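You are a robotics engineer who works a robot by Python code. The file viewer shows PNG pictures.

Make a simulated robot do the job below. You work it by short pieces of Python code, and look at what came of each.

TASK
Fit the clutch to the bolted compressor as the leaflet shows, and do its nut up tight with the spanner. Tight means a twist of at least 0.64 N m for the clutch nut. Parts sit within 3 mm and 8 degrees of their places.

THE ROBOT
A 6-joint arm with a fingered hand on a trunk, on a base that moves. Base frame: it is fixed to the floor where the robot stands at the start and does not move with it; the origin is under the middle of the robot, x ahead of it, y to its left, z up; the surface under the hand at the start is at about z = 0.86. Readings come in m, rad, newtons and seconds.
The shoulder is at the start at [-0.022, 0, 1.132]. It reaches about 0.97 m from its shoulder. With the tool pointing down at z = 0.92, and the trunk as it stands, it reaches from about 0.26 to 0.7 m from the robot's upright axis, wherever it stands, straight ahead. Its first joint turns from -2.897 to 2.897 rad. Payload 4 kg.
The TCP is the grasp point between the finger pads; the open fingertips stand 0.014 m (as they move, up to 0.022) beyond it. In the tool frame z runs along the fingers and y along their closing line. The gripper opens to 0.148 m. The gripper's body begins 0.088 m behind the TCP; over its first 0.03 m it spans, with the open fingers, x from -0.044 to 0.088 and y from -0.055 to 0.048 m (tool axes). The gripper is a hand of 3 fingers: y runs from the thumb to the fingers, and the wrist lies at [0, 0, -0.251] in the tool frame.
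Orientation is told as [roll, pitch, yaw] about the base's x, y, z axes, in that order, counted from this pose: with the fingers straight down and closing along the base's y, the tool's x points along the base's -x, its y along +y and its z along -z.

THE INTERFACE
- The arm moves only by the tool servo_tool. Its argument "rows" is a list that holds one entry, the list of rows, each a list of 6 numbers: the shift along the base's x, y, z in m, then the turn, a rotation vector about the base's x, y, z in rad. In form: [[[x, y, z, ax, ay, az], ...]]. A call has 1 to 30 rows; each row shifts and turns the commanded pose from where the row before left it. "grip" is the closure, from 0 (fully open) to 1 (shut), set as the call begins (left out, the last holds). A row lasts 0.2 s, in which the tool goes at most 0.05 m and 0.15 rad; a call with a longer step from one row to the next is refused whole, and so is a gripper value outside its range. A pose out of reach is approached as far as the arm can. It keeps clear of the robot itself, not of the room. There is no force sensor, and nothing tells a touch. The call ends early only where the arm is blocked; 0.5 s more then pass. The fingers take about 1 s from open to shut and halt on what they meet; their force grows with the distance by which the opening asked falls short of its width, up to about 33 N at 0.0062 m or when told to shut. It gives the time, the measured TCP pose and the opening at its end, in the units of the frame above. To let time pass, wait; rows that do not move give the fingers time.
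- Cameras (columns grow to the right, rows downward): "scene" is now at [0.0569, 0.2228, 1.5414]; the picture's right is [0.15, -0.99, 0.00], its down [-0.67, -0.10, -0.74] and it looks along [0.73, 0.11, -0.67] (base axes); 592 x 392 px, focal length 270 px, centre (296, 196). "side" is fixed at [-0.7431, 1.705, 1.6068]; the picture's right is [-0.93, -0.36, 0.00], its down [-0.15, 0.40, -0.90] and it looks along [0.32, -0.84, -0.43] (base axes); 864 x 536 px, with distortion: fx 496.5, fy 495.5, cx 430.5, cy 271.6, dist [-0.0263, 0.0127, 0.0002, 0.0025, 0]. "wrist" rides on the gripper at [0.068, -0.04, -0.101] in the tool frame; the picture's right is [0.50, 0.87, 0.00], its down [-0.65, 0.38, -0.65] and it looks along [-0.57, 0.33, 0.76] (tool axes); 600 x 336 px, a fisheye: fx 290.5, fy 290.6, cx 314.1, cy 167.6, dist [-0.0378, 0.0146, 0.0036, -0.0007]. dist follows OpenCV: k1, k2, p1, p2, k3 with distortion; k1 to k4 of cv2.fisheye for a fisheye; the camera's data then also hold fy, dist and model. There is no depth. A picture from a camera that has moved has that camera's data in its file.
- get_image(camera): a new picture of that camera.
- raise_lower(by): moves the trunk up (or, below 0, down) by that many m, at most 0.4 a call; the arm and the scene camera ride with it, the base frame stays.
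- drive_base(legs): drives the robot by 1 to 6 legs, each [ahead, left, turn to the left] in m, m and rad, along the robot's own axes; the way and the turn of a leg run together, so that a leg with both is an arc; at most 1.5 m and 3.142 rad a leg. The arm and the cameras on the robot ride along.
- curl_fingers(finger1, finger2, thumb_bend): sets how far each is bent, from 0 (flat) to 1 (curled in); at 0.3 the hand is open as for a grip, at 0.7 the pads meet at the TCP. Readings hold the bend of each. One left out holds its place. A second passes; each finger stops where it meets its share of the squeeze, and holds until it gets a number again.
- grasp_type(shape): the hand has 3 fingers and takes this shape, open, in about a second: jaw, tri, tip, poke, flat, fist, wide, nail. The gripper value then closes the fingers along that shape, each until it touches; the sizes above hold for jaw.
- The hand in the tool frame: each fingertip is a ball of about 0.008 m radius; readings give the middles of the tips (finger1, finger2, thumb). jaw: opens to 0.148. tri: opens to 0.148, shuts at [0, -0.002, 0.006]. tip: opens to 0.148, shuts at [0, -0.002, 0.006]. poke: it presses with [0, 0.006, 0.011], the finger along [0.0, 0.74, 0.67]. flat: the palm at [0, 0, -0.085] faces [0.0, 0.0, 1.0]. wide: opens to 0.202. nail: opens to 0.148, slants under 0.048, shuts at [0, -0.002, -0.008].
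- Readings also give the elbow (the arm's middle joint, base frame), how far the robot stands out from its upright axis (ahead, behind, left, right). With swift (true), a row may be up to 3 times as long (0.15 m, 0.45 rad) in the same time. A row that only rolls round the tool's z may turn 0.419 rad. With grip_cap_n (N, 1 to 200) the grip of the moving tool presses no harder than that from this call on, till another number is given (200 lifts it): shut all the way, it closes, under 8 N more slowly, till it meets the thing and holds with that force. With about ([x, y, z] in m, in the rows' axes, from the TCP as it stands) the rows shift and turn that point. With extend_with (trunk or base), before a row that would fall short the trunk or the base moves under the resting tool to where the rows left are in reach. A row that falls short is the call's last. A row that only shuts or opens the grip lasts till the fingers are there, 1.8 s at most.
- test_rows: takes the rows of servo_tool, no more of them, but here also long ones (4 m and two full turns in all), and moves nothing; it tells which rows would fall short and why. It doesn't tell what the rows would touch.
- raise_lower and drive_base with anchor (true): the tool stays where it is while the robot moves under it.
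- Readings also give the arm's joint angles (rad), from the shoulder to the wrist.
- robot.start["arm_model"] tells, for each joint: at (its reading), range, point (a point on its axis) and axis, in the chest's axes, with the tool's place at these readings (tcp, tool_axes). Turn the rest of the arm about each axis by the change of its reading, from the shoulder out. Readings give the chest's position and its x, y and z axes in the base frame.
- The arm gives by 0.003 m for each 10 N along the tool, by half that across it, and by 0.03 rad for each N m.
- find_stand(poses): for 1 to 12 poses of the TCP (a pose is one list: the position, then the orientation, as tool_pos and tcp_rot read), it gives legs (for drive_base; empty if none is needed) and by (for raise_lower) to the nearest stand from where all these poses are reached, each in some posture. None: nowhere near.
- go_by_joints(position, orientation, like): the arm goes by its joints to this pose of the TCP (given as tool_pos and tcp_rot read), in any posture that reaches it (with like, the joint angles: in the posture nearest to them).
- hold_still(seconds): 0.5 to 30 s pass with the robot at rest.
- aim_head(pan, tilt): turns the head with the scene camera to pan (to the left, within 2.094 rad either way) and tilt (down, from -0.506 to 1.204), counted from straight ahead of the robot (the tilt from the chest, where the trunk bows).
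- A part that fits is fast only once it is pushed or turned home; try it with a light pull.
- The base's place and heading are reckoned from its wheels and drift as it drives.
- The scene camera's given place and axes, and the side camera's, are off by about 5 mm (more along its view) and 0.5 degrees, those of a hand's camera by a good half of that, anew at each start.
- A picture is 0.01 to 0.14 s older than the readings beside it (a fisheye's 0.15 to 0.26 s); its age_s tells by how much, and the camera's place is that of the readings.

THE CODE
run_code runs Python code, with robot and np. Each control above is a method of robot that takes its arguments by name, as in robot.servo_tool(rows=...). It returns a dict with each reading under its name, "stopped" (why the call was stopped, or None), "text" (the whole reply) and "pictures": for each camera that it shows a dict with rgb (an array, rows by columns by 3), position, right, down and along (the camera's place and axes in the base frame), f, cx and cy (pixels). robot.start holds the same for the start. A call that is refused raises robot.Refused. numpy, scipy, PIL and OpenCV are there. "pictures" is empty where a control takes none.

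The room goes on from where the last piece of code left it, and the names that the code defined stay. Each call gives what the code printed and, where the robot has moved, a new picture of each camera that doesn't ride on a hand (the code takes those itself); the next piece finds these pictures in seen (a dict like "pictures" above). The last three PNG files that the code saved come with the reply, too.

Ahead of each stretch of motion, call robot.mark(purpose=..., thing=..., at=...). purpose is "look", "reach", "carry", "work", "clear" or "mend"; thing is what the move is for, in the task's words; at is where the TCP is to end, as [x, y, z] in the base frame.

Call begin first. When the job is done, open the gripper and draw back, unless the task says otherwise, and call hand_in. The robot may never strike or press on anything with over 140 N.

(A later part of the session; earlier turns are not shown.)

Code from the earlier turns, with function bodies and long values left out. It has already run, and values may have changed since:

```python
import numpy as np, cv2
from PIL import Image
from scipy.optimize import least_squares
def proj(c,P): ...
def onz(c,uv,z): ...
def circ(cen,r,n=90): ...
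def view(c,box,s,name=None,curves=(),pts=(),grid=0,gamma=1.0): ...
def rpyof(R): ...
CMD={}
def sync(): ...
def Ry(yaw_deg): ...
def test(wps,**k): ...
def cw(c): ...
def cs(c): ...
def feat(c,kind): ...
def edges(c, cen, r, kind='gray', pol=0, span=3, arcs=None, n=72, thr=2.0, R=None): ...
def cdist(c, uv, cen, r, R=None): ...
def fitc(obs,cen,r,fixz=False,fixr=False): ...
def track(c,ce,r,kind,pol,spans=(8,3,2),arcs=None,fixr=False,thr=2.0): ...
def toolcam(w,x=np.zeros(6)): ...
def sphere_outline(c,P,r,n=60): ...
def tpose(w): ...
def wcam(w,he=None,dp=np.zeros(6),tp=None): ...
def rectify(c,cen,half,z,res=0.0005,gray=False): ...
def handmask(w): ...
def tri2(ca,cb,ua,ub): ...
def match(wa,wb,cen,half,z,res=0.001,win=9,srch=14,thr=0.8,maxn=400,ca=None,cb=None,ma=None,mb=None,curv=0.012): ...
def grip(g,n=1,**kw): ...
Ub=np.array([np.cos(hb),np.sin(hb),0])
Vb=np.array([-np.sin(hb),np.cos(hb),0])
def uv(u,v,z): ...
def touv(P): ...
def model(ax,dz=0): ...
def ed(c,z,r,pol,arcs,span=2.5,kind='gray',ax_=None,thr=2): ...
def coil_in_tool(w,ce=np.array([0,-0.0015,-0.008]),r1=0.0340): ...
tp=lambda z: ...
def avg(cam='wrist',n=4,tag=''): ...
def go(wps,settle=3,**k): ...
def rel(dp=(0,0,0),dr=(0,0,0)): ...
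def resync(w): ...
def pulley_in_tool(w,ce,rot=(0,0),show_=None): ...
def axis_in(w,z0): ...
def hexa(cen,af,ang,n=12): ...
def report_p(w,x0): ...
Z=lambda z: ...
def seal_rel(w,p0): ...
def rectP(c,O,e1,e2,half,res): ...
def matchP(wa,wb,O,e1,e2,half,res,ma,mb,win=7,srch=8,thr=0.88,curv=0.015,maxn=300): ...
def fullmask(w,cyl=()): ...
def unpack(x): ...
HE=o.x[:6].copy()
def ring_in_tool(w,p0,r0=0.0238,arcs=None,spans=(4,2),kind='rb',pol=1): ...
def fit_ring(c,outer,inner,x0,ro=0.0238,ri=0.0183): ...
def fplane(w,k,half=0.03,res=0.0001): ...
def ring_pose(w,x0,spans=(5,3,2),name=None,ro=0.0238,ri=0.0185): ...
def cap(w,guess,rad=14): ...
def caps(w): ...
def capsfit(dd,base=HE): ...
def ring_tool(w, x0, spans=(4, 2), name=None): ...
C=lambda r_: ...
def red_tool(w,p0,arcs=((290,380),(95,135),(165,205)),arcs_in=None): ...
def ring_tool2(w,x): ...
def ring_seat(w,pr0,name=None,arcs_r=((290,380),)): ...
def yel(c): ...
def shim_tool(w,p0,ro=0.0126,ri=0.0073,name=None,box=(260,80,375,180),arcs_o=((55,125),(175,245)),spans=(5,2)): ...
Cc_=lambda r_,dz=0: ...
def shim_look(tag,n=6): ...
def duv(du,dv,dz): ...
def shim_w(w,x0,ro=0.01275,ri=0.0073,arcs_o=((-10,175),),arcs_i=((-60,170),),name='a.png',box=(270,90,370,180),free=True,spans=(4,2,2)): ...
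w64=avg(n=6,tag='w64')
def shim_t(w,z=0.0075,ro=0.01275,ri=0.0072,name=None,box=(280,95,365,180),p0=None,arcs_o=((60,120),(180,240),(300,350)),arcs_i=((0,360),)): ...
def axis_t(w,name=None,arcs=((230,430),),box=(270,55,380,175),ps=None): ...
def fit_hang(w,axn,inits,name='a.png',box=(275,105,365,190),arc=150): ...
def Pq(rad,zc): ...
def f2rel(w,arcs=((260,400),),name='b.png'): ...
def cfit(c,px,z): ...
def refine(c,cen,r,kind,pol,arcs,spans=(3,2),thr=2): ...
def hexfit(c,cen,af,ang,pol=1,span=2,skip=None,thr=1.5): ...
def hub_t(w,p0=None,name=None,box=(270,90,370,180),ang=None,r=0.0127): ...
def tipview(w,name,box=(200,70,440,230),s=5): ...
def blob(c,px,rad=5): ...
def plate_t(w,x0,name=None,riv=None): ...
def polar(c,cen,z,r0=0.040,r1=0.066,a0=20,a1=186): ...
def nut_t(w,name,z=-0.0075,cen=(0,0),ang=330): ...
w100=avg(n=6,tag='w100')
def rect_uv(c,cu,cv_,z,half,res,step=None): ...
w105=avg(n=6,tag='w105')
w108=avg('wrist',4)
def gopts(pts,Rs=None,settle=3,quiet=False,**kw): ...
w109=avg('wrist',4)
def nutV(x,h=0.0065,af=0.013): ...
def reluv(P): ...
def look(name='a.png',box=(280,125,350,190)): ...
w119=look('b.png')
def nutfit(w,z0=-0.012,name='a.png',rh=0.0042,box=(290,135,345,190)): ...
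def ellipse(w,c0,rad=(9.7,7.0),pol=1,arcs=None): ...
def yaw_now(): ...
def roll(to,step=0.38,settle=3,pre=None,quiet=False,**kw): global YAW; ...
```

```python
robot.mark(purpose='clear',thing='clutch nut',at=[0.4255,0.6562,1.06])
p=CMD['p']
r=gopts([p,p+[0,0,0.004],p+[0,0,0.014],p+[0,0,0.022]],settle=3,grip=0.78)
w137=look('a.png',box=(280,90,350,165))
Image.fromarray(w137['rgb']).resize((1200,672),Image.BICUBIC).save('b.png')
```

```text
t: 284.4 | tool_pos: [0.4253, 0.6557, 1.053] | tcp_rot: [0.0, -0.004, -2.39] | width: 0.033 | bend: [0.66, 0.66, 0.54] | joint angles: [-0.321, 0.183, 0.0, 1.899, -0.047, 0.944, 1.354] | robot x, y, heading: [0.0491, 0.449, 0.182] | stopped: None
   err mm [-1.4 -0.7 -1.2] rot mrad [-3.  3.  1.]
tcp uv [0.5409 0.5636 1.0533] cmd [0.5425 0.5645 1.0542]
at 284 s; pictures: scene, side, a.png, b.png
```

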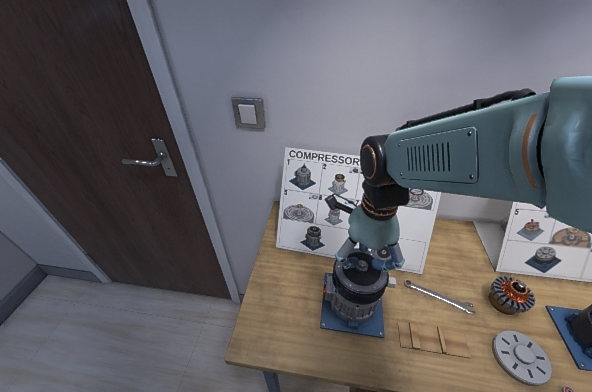

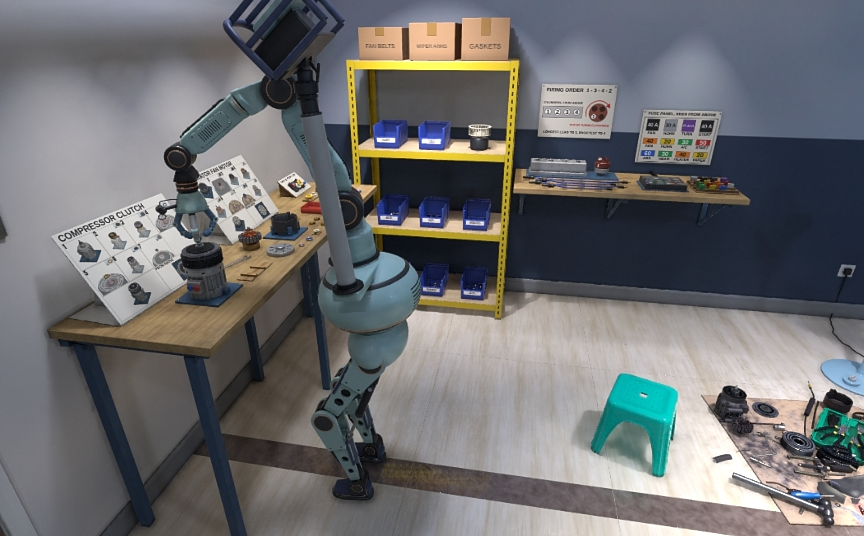

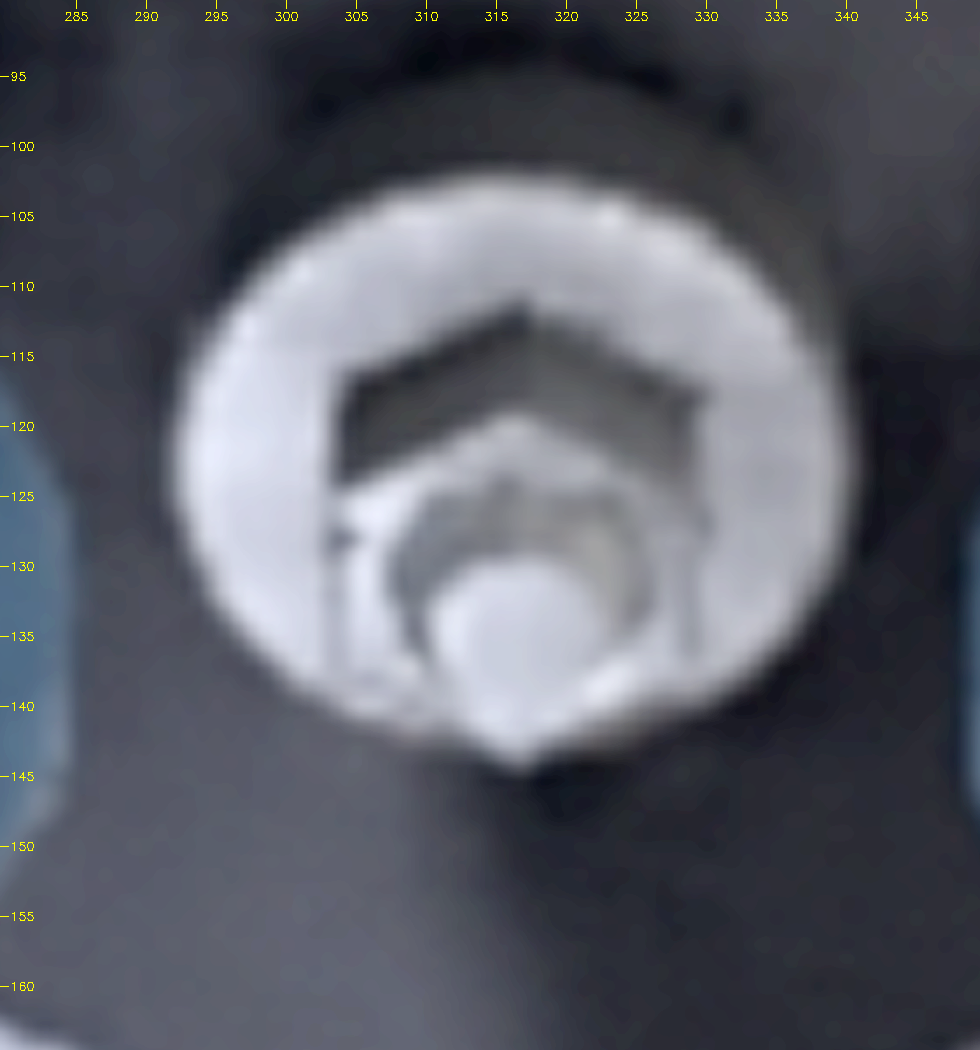

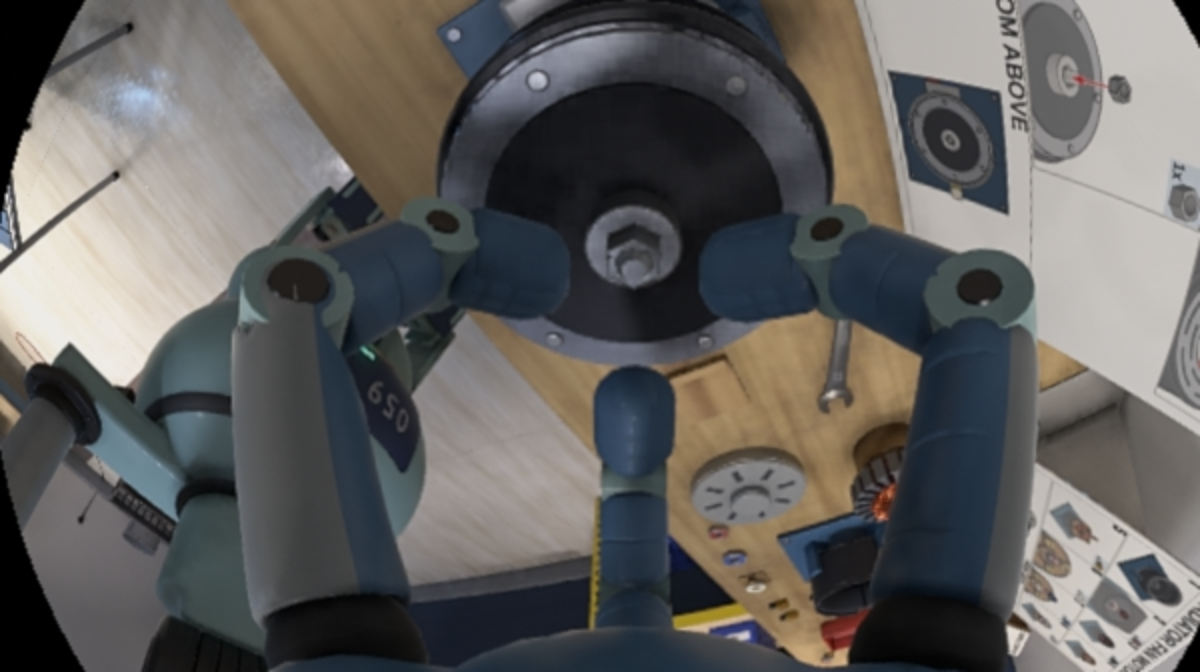

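```python
x=plate_t(w137,[0,0,0.021,0,0],None)
tc=toolcam(w137,HE); pt,Rt=w137['tpm']
pf,ph=hub_t(w137,[0,0,0.0208])
print('hub world',pt+Rt@ph)
obs={0:(316.8,119.3),1:(303.7,125.3),3:(316.6,144.3),5:(329.3,125.8)}
def f(y):
    e=[]
    for k,q in obs.items():
        a=np.radians(y[1]-60*k); P=np.r_[ph[:2]+0.0075*np.array([np.cos(a),np.sin(a)]),y[0]]
        e+=list(proj(tc,P[None])[0]-q)
    return np.array(e)
o=least_squares(f,[0.014,330.],x_scale=[1e-3,5]); print('nut top above hub',(ph[2]-o.x[0])*1000,'corner tool angle',o.x[1],o.fun.round(1))
print('thread tip above hub',[(round((ph[2]-z)*1000,1),(onz(tc,(316.6,134.7),z)[:2]-ph[:2]).round(4)) for z in (0.0095,0.0103,0.011)])
ims=[]
for w in (w109,w119):
    c=wcam(w); ims.append(rect_uv(c,0.592,0.342,0.866,0.1,0.0002))
Image.fromarray(ims[0]).save('a.png'); Image.fromarray(ims[1]).save('b.png')
```

```text
plate in tool [ 0.0002 -0.0007  0.0224] tilt deg [0.21 0.26] 0.39 29 25
hub in tool: free [-0.0023  0.0006  0.0266]  fixed z [ 0.0008 -0.0012  0.0208] r 0.01214 35
hub world [0.4251 0.6566 1.0325]
nut top above hub 7.777577211522592 corner tool angle 330.6795959864663 [-0.3 -0.4 -0.8  0.2 -0.5  0.1  0.6 -0. ]
thread tip above hub [(np.float64(11.3), array([ 0.0008, -0.0003])), (np.float64(10.5), array([ 0.0003, -0.    ])), (np.float64(9.8), array([-0.0001,  0.0002]))]
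at 284 s; pictures: a.png, b.png
```

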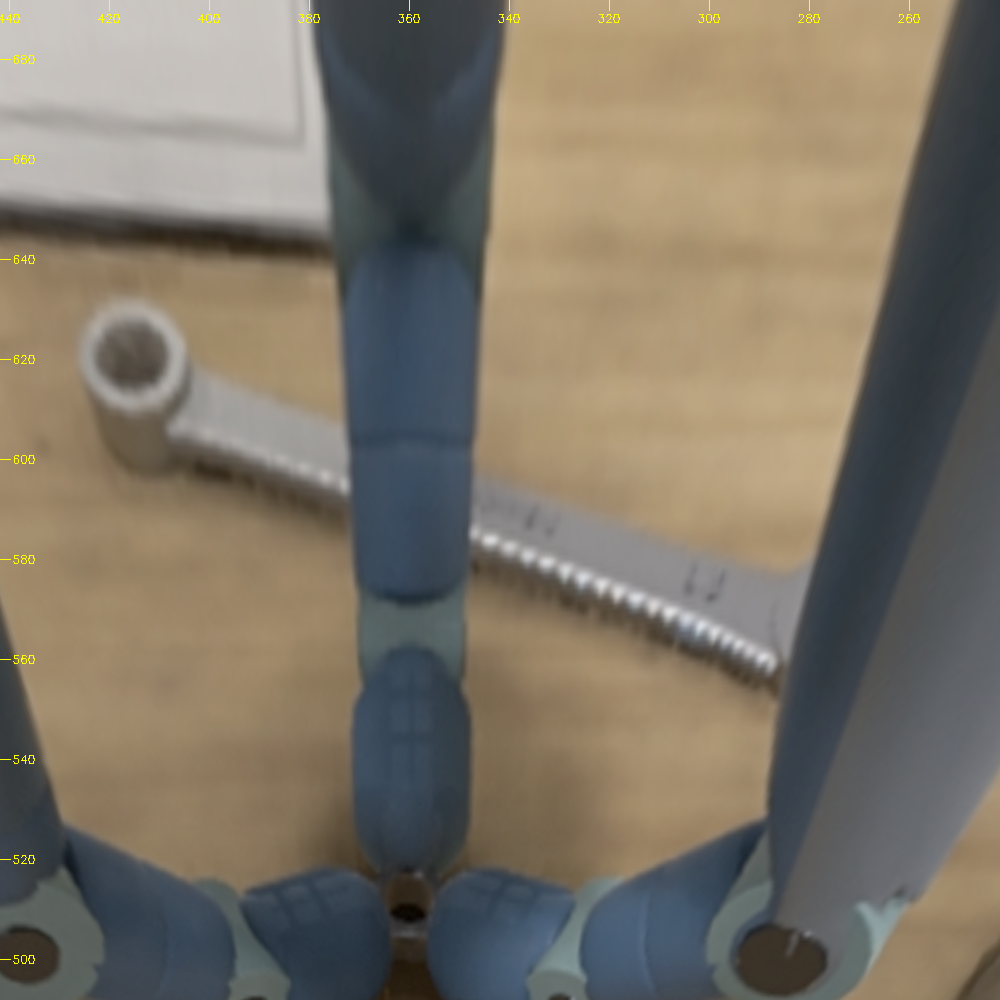

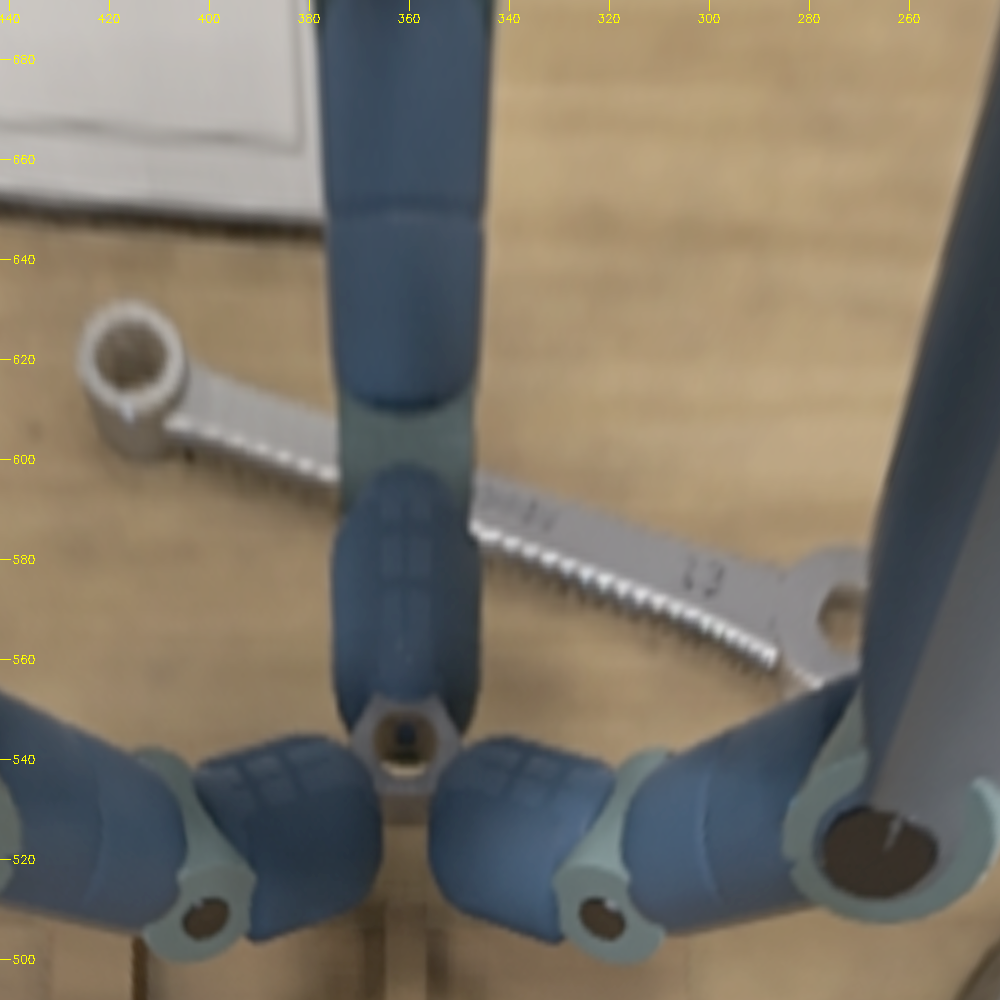

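```python
w138=avg('wrist',12); wcam(w138); tc=toolcam(w138,HE)
e=edges(tc,ph,0.0123,'gray',-1,3,[(0,120),(180,360)],thr=2)
for z in (0.0208,0.0224):
    o2=least_squares(lambda x:cdist(tc,e,np.r_[x[:2],z],x[2]),np.r_[ph[:2],0.0123],loss='soft_l1',f_scale=0.3,x_scale=1e-3); print(z,o2.x,np.abs(o2.fun).mean(),len(e))
z=0.0212; o2=least_squares(lambda x:cdist(tc,e,np.r_[x[:2],z],x[2]),np.r_[ph[:2],0.0123],loss='soft_l1',f_scale=0.3,x_scale=1e-3); hc=np.r_[o2.x[:2],z]
im=view(tc,(288,98,346,150),18,'a.png',gamma=1.0,grid=5,curves=[circ(hc,o2.x[2],80),hexa(hc,0.013,0.5),hexa(hc-[0,0,0.0065],0.013,0.5)])
view(tc,(288,98,346,150),18,'b.png',gamma=1.0,grid=5)
G=cv2.cvtColor(w138['rgb'],cv2.COLOR_RGB2GRAY)
for x_ in (309,310,316,317,323,324): print(x_,G[108:127,x_])
```

```text
0.0208 [ 0.0008 -0.0012  0.0121] 0.17498134861415357 61
0.0224 [-0.0001 -0.0007  0.0123] 0.17498134804852558 61
309 [ 97  90  87  86  84  80  67  36  22  24  28  31  32  34  54  85 109 106  93]
310 [ 99  91  85  83  79  69  52  29  24  27  30  31  31  40  67  96 102  82  67]
316 [83 80 74 56 35 25 29 32 34 35 39 57 87 90 85 76 61 58 60]
317 [82 80 73 56 37 29 30 33 35 37 40 56 82 86 85 80 69 64 65]
323 [92 85 79 78 71 63 55 43 37 37 40 42 43 47 58 70 71 60 57]
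324 [92 86 82 80 75 72 66 48 36 35 38 40 43 45 51 61 71 65 62]
at 284 s; pictures: a.png, b.png
```

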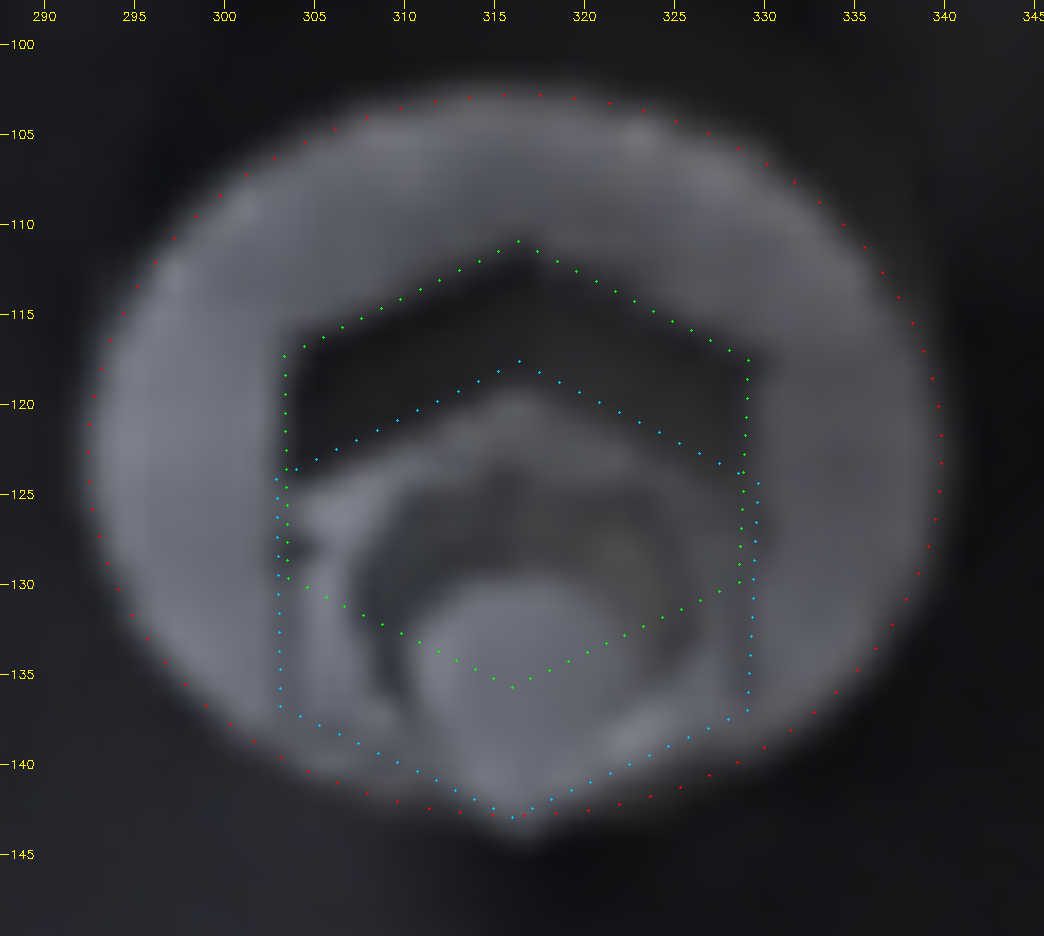

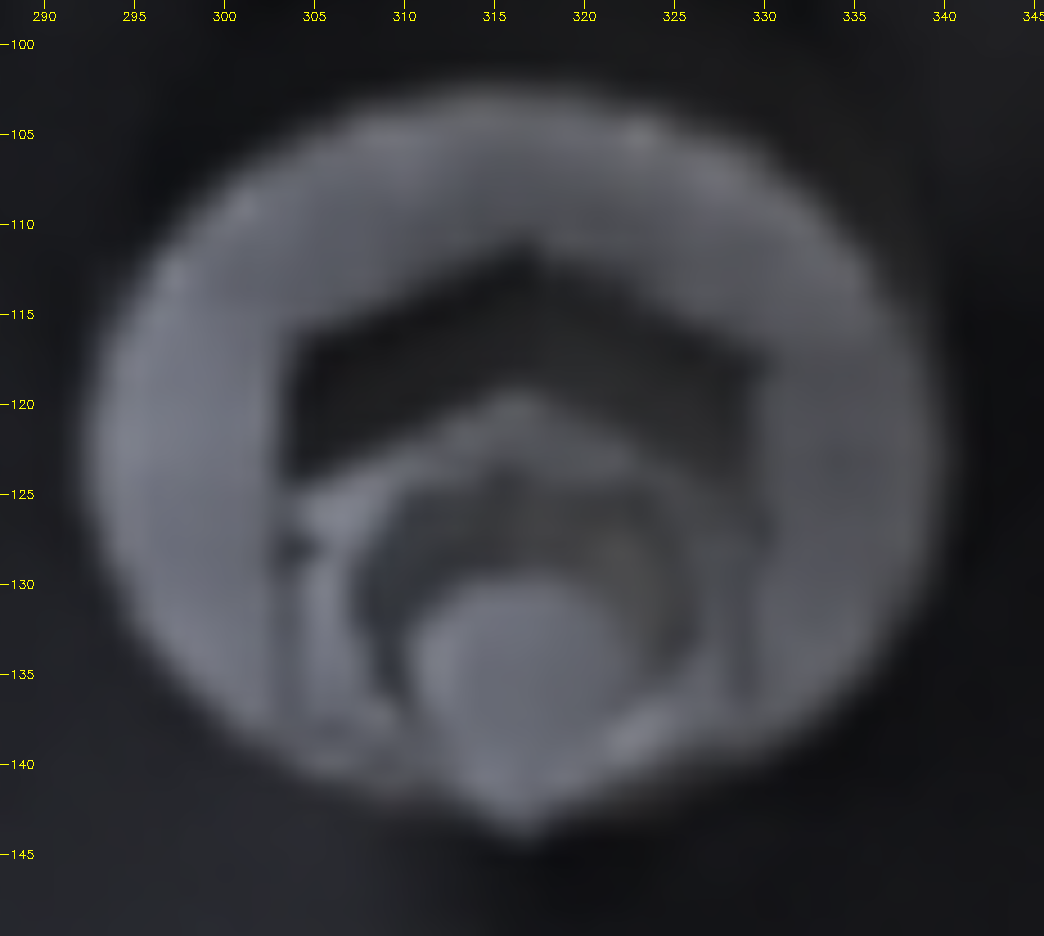

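```python
print(w138.keys())
for i in range(30,108):
    w=globals().get('w%d'%i)
    if w is None: continue
    try:
        tp=w.get('tpm') or tpose(w); print(i,w.get('tag',''),touv(tp[0]).round(3),round(float(np.degrees(rpyof(tp[1])[2]))),{k:np.round(w[k],4).tolist() for k in ('width','fingertips') if k in w})
    except Exception as ex: print(i,'?',ex)
```

```text
dict_keys(['position', 'right', 'down', 'along', 'f', 'cx', 'cy', 'fy', 'dist', 'model', 'age_s', 'rgb', 'cam', 'tag', 'tp', 'tR', 'tips', 'idx', 'tpm'])
30 ring pre [0.45  0.429 0.947] -49 {}
31 ring near [0.481 0.42  0.897] -49 {}
32 ring at [0.48  0.42  0.868] -49 {}
33 ring gripped [0.481 0.42  0.863] -49 {}
34 ring gripped 2 [0.482 0.419 0.864] -49 {}
35 ring tilted [0.482 0.419 0.864] -49 {}
36 mend A [0.48  0.42  0.868] -49 {}
37 mend B [0.485 0.426 0.874] -49 {}
38 mend C [0.495 0.435 0.873] -49 {}
39 mend D [0.497 0.436 0.885] -49 {}
40 mend E [0.474 0.42  0.881] -49 {}
41 ring jaw [0.474 0.416 0.894] -49 {}
42 ring jaw low [0.474 0.416 0.88 ] -49 {}
43 ring pinch [0.473 0.415 0.881] -49 {}
44 ring lifted [0.474 0.416 0.893] -49 {}
45 ring over [0.54  0.563 1.037] -29 {}
46 ring low [0.539 0.562 1.032] -29 {}
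47 ring released [0.539 0.562 1.032] -29 {}
48 ring pressed [0.54  0.564 1.027] -29 {}
49 ring seated [0.54  0.563 1.045] -29 {}
50 shim pre [0.481 0.36  0.892] -49 {}
51 shim at [0.48 0.36 0.88] -49 {}
52 shim pinch [0.478 0.358 0.881] -49 {}
53 shim pinch 2 [0.478 0.357 0.881] -49 {}
54 shim mend A [0.478 0.358 0.881] -49 {}
55 w55 [0.478 0.358 0.881] -49 {}
56 w56 [0.479 0.361 0.884] -49 {}
57 w57 [0.48  0.361 0.888] -49 {}
58 w58 [0.479 0.359 0.878] -49 {}
59 w59 [0.478 0.358 0.879] -49 {}
60 w60 [0.479 0.357 0.88 ] -49 {}
61 w61 [0.479 0.357 0.88 ] -49 {}
62 w62 [0.479 0.357 0.88 ] -49 {}
63 w63 [0.479 0.357 0.88 ] -49 {}
64 w64 [0.479 0.358 0.9  ] -49 {}
65 w65 [0.541 0.56  1.063] -49 {}
66 w66 [0.54  0.562 1.044] -49 {}
67 w67 [0.54  0.563 1.035] -49 {}
68 w68 [0.54  0.563 1.035] -49 {}
69 w69 [0.54  0.564 1.043] -49 {}
70 w70 [0.54  0.563 1.038] -49 {}
71 w71 [0.536 0.566 1.054] -49 {}
72 w72 [0.54  0.564 1.042] -49 {}
73 w73 [0.541 0.565 1.027] -49 {}
74 w74 [0.541 0.565 1.027] -49 {}
75 w75 [0.541 0.565 1.027] -49 {}
76 w76 [0.539 0.564 1.028] -87 {}
77 w77 [0.54  0.565 1.027] -107 {}
78 w78 [0.54  0.565 1.027] -107 {}
79 w79 [0.539 0.564 1.034] -107 {}
80 w80 [0.539 0.569 1.053] -107 {}
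81 w81 [0.54  0.568 1.047] -107 {}
82 w82 [0.54  0.565 1.044] -107 {}
83 w83 [0.5   0.748 0.926] -107 {}
84 w84 [0.508 0.744 0.886] -107 {}
85 w85 [0.507 0.744 0.884] -107 {}
86 w86 [0.508 0.743 0.891] -107 {}
87 w87 [0.508 0.744 0.873] -107 {}
88 w88 [0.519 0.737 0.888] -107 {}
89 w89 [0.511 0.742 0.868] -107 {}
90 w90 [0.511 0.743 0.868] -107 {}
91 w91 [0.51  0.743 0.88 ] -107 {}
92 w92 [0.54  0.564 1.06 ] -108 {}
93 w93 [0.541 0.563 1.035] -108 {}
94 w94 [0.541 0.564 1.022] -108 {}
95 w95 [0.475 0.322 0.895] 6 {}
96 w96 [0.478 0.326 0.863] 6 {}
97 w97 [0.478 0.326 0.863] 6 {}
98 w98 [0.478 0.326 0.883] 6 {}
99 w99 [0.541 0.565 1.054] 105 {}
100 w100 [0.486 0.324 0.887] 16 {}
101 w101 [0.485 0.325 0.864] 12 {}
102 w102 [0.486 0.325 0.863] 12 {}
103 w103 [0.485 0.324 0.882] 12 {}
104 w104 [0.539 0.563 1.048] 105 {}
105 w105 [0.555 0.245 0.886] -14 {}
106 w106 [0.552 0.242 0.86 ] -13 {}
107 w107 [0.552 0.242 0.861] -13 {}
at 284 s; pictures: none, as the robot has not moved
```

```python
print(w64['tips'],w119['tips'])
a=view(toolcam(w64,HE),(130,60,510,260),2.6,None,gamma=0.7,grid=20,curves=[sphere_outline(toolcam(w64,HE),np.array(t),0.008) for t in w64['tips']])
b=view(toolcam(w119,HE),(130,60,510,260),2.6,None,gamma=0.7,grid=20,curves=[sphere_outline(toolcam(w119,HE),np.array(t),0.008) for t in w119['tips']])
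Image.fromarray(np.vstack([a,b])).save('a.png')
Image.fromarray(np.hstack([rect_uv(wcam(w),0.572,0.278,0.866,0.03,0.0001) for w in (w105,w108)])).save('b.png')
Image.fromarray(np.hstack([rect_uv(wcam(w),0.572,0.278,0.866,0.03,0.0001) for w in (w100,w137)])).save('c.png')
```

```text
[[0.0199, 0.0106, 0.0059], [-0.0149, 0.007, 0.005], [-0.0006, -0.0184, 0.0052]] [[0.0112, 0.0062, -0.0082], [-0.0108, 0.0059, -0.0073], [-0.001, -0.0128, -0.008]]
at 284 s; pictures: a.png, b.png, c.png
```

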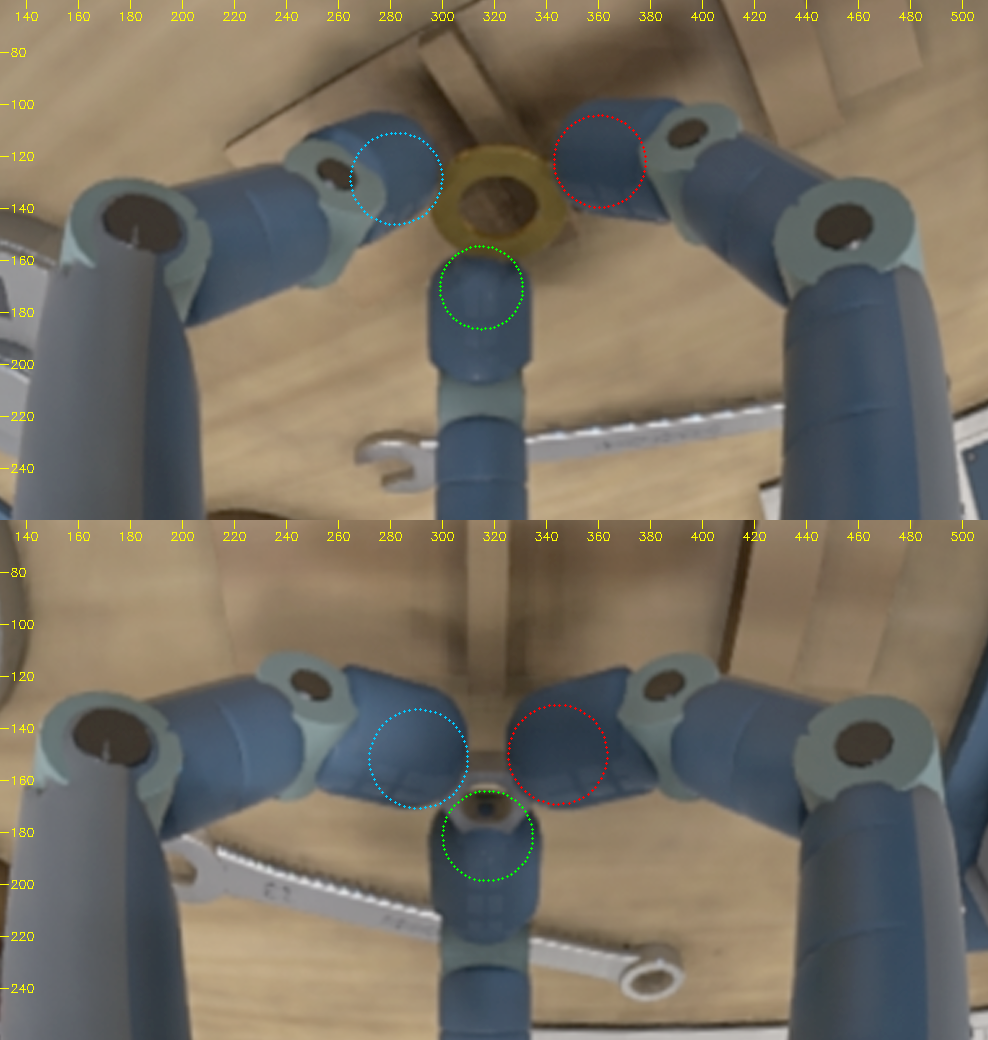

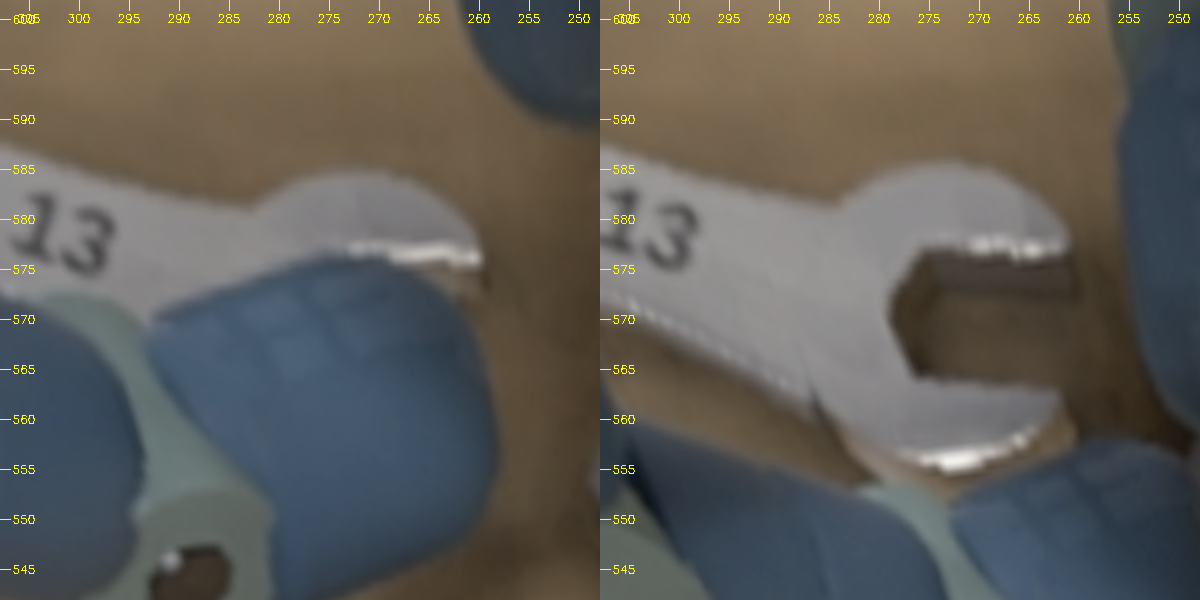

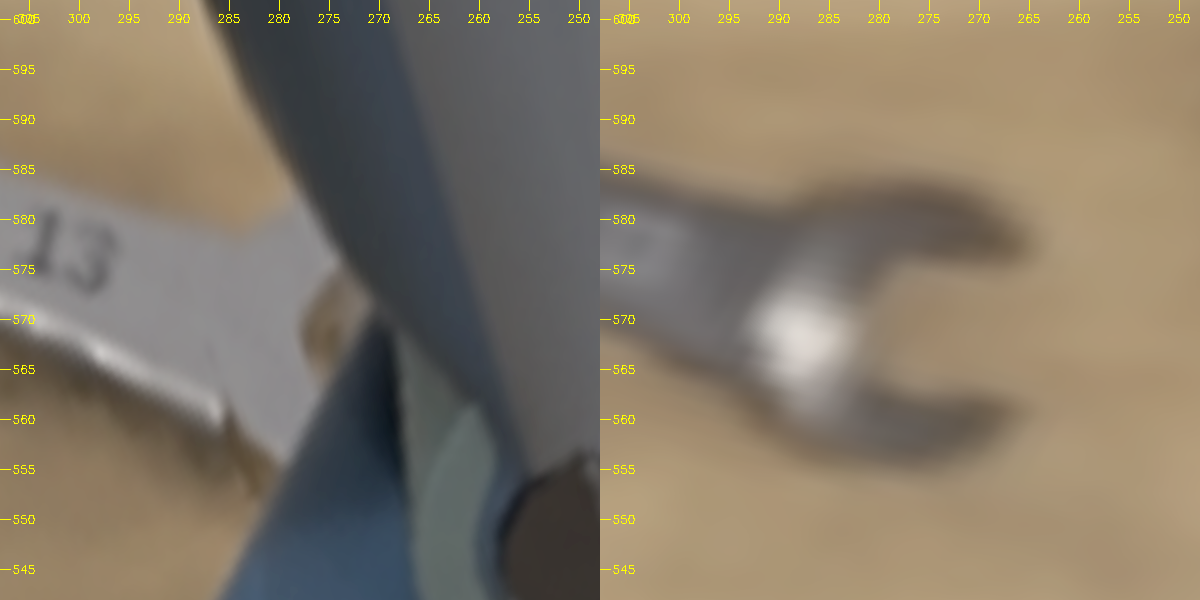

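```python
hd=np.radians(70.2); Hd=np.cos(hd)*Ub+np.sin(hd)*Vb; Hn=np.sin(hd)*Ub-np.cos(hd)*Vb   # along (to ring), across (far side)
G0=uv(0.5905,0.3425,0.0)
pre=G0+Hn*0.005+[0,0,0.892]
robot.mark(purpose='reach',thing='spanner',at=list(map(float,G0+Hn*0.005+[0,0,0.861])))
wps=[(uv(0.545,0.545,1.078),Ry(-133)),(uv(0.578,0.40,1.07),Ry(-112)),(G0+Hn*0.004+[0,0,0.98],Ry(-100)),(pre,Ry(-99))]
print(test(wps))
r=go(wps,v=0.042,w=0.14,grip=0.75)
print(r['fingertips'])
w139=avg('wrist',6); c=wcam(w139); print(touv(w139['tpm'][0]),touv(CMD['p']))
Image.fromarray(w139['rgb']).resize((1200,672),Image.BICUBIC).save('b.png')
Image.fromarray(rect_uv(c,0.592,0.342,0.8657,0.1,0.0002)).save('a.png')
```

```text
every row is in reach
fingertips at the last pose, as now bent (base frame): [[0.535, 0.465, 0.9], [0.528, 0.424, 0.9], [0.495, 0.45, 0.9]]
None
t: 287.1 | tool_pos: [0.519, 0.4454, 0.8922] | tcp_rot: [-0.001, -0.001, -1.728] | width: 0.0358 | bend: [0.65, 0.64, 0.53] | joint angles: [0.187, 0.541, 0.0, 1.869, 0.038, 0.609, 0.127] | robot x, y, heading: [0.0491, 0.449, 0.182] | stopped: None
   err mm [-1.6 -1.2  0.2] rot mrad [-1.  1. -0.]
[[0.0224, 0.0137, -0.0078], [-0.0225, 0.013, -0.0077], [-0.0001, -0.0271, -0.008]]
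[0.5937 0.3385 0.8918] [0.5952 0.3408 0.892 ]
at 287 s; pictures: scene, side, b.png, a.png
```

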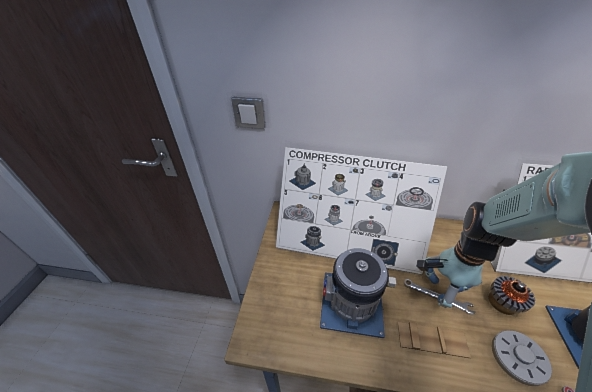

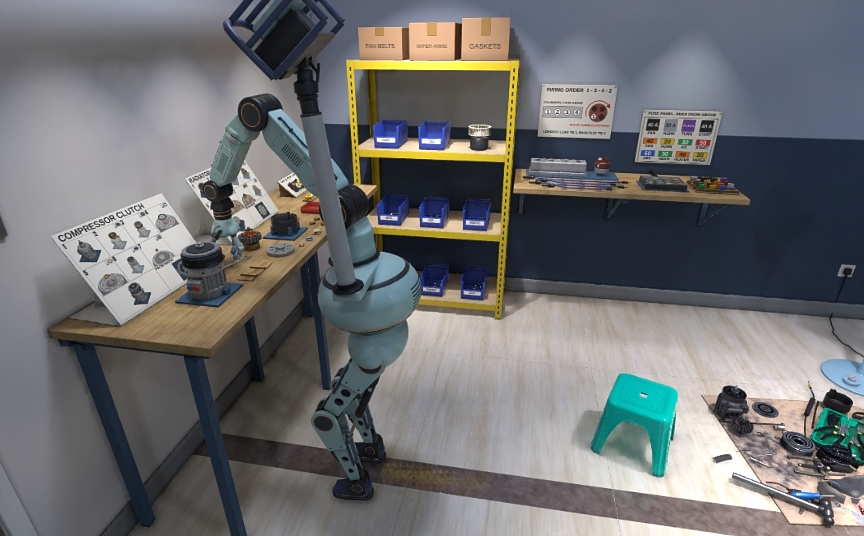

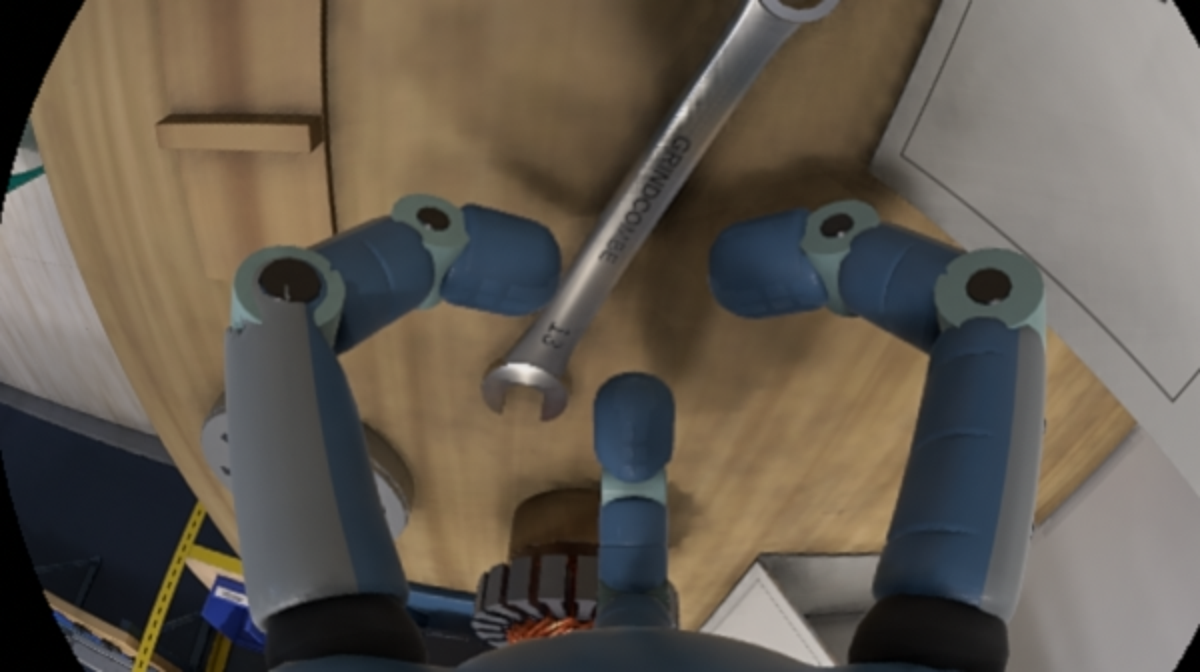

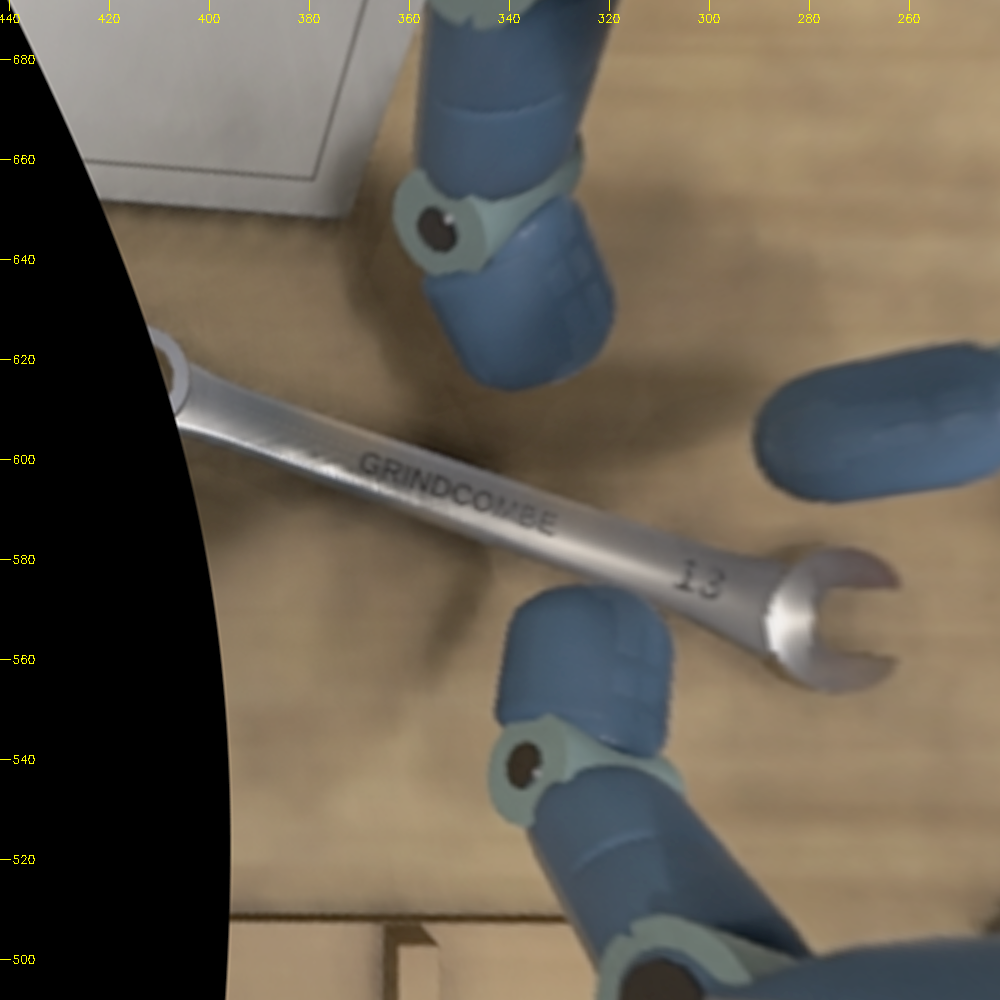

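```python
def rect_t(w,z,x0=-0.1,x1=0.06,y0=-0.04,y1=0.03,res=0.00016,gamma=0.7,curves=()):
    """view in the tool frame on the plane z_tool=z; picture right = -x, up = +y"""
    tc=toolcam(w,HE); xs=np.arange(x1,x0,-res); ys=np.arange(y1,y0,-res); X_,Y_=np.meshgrid(xs,ys)
    q=proj(tc,np.c_[X_.ravel(),Y_.ravel(),np.full(X_.size,z)]).reshape(*X_.shape,2).astype(np.float32)
    im=cv2.remap(np.ascontiguousarray(w['rgb']),q[...,0],q[...,1],cv2.INTER_CUBIC); im=(255*(im/255.)**gamma).astype(np.uint8)
    st=0.01 if res>0.0001 else 0.005
    for v_ in np.arange(np.ceil(x0/st),x1/st)*st:
        X=int((x1-v_)/res); cv2.line(im,(X,0),(X,8),(255,255,0),1); cv2.putText(im,'%d'%round(v_*1000),(X-10,20),0,0.38,(255,255,0),1)
    for v_ in np.arange(np.ceil(y0/st),y1/st)*st:
        Y=int((y1-v_)/res); cv2.line(im,(0,Y),(8,Y),(255,255,0),1); cv2.putText(im,'%d'%round(v_*1000),(10,Y+4),0,0.38,(255,255,0),1)
    cols=[(255,0,0),(0,255,0),(0,200,255),(255,255,0),(255,0,255)]
    for i,C in enumerate(curves):
        for P_ in np.atleast_2d(C): cv2.circle(im,(int(round((x1-P_[0])/res)),int(round((y1-P_[1])/res))),1,cols[i%5],-1)
    return im
p=CMD['p']; d=Hn*0.003+Hd*0.002
r=gopts([p+d*0.6+[0,0,-0.010],p+d+[0,0,-0.022],p+d+[0,0,-0.029],p+d+[0,0,-0.0322]],settle=3)
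print(r['fingertips'])
w140=avg('wrist',6); c=wcam(w140); print(touv(w140['tpm'][0]),touv(CMD['p']))
Image.fromarray(w140['rgb']).resize((1200,672),Image.BICUBIC).save('b.png')
Image.fromarray(np.vstack([rect_t(w139,0.8918-0.8657),rect_t(w140,w140['tpm'][0][2]-0.8657)])).save('a.png')
```

```text
t: 288.6 | tool_pos: [0.5233, 0.4496, 0.86] | tcp_rot: [-0.001, -0.001, -1.73] | width: 0.0362 | bend: [0.65, 0.64, 0.53] | joint angles: [0.178, 0.611, 0.0, 1.854, 0.04, 0.553, 0.134] | robot x, y, heading: [0.0491, 0.449, 0.182] | stopped: None
   err mm [-0.6  1.5  0.2] rot mrad [-1.  1. -2.]
[[0.0224, 0.0137, -0.0078], [-0.0225, 0.013, -0.0077], [-0.0004, -0.0263, -0.0084]]
[0.598  0.3426 0.8599] [0.5987 0.3417 0.8598]
at 289 s; pictures: scene, side, b.png, a.png
```

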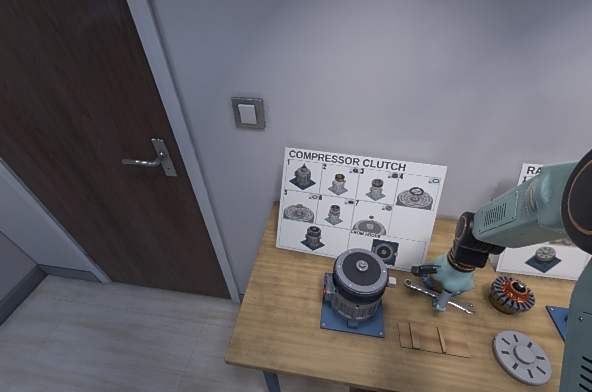

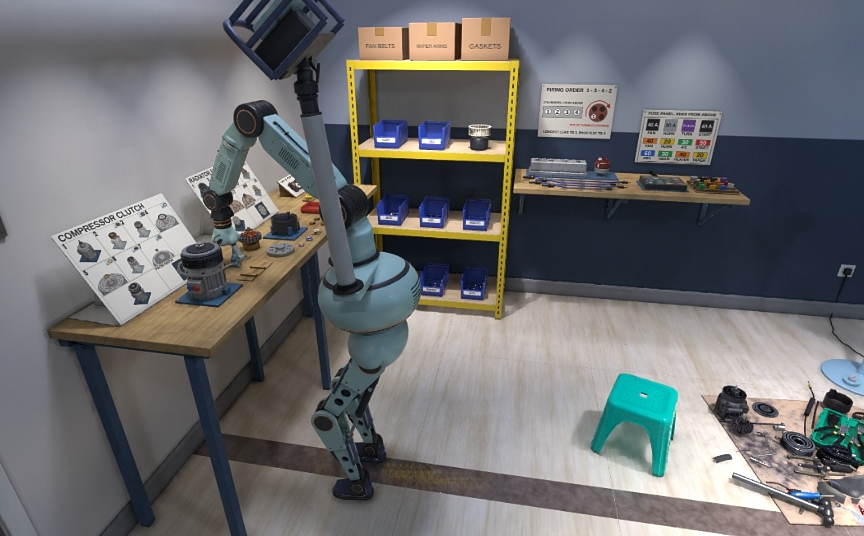

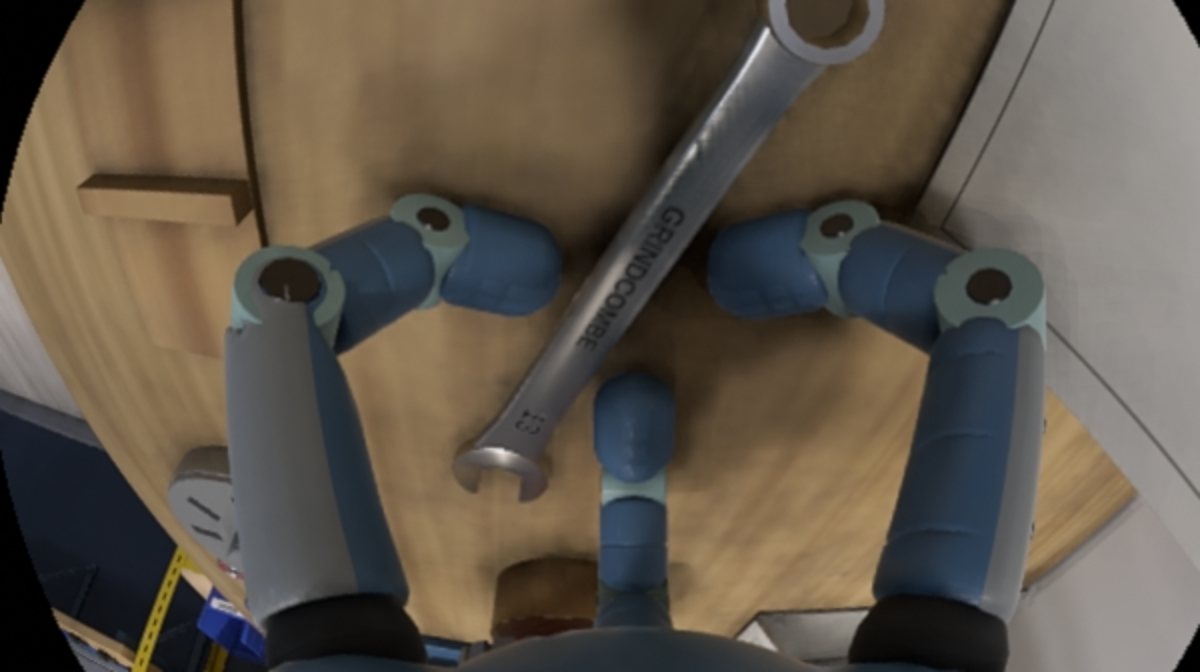

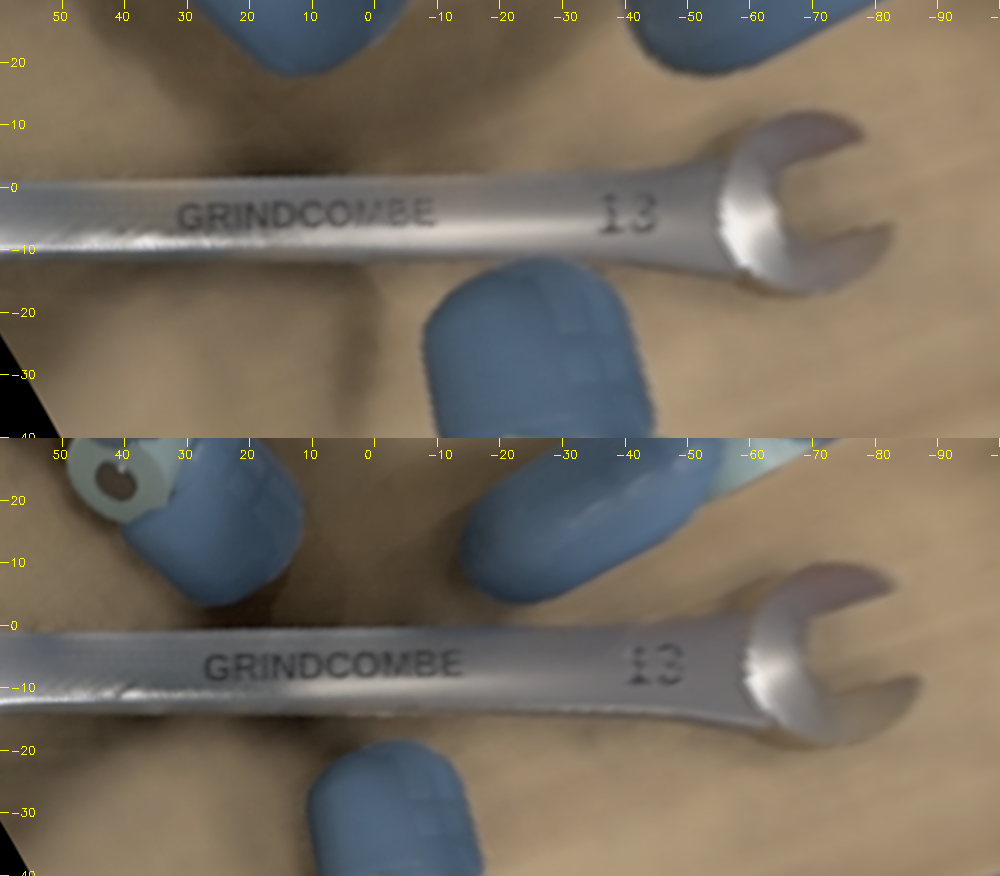

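```python
p=CMD['p']
r=gopts([p+[0,0,-0.0015]],settle=1,quiet=True)
r=gopts([CMD['p']],settle=2,grip=1.0,grip_cap_n=5)
print(r['fingertips'])
w141=avg('wrist',6); c=wcam(w141); print(touv(w141['tpm'][0]),touv(CMD['p']))
Image.fromarray(w141['rgb']).resize((1200,672),Image.BICUBIC).save('b.png')
Image.fromarray(np.vstack([rect_t(w140,w140['tpm'][0][2]-0.8657),rect_t(w141,w141['tpm'][0][2]-0.8657)])).save('a.png')
```

```text
t: 290.3 | tool_pos: [0.5238, 0.4474, 0.8602] | tcp_rot: [-0.001, -0.001, -1.728] | width: 0.0179 | bend: [0.71, 0.71, 0.58] | joint angles: [0.178, 0.613, 0.0, 1.852, 0.04, 0.553, 0.133] | robot x, y, heading: [0.0491, 0.4489, 0.182] | stopped: None
   err mm [-0.1 -0.7  1.9] rot mrad [-1.  1. -0.]
[[0.0124, 0.0081, -0.0076], [-0.0134, 0.0078, -0.0083], [0.0003, -0.018, -0.0082]]
[0.5986 0.3407 0.8594] [0.5987 0.3417 0.8583]
at 290 s; pictures: scene, side, b.png, a.png
```

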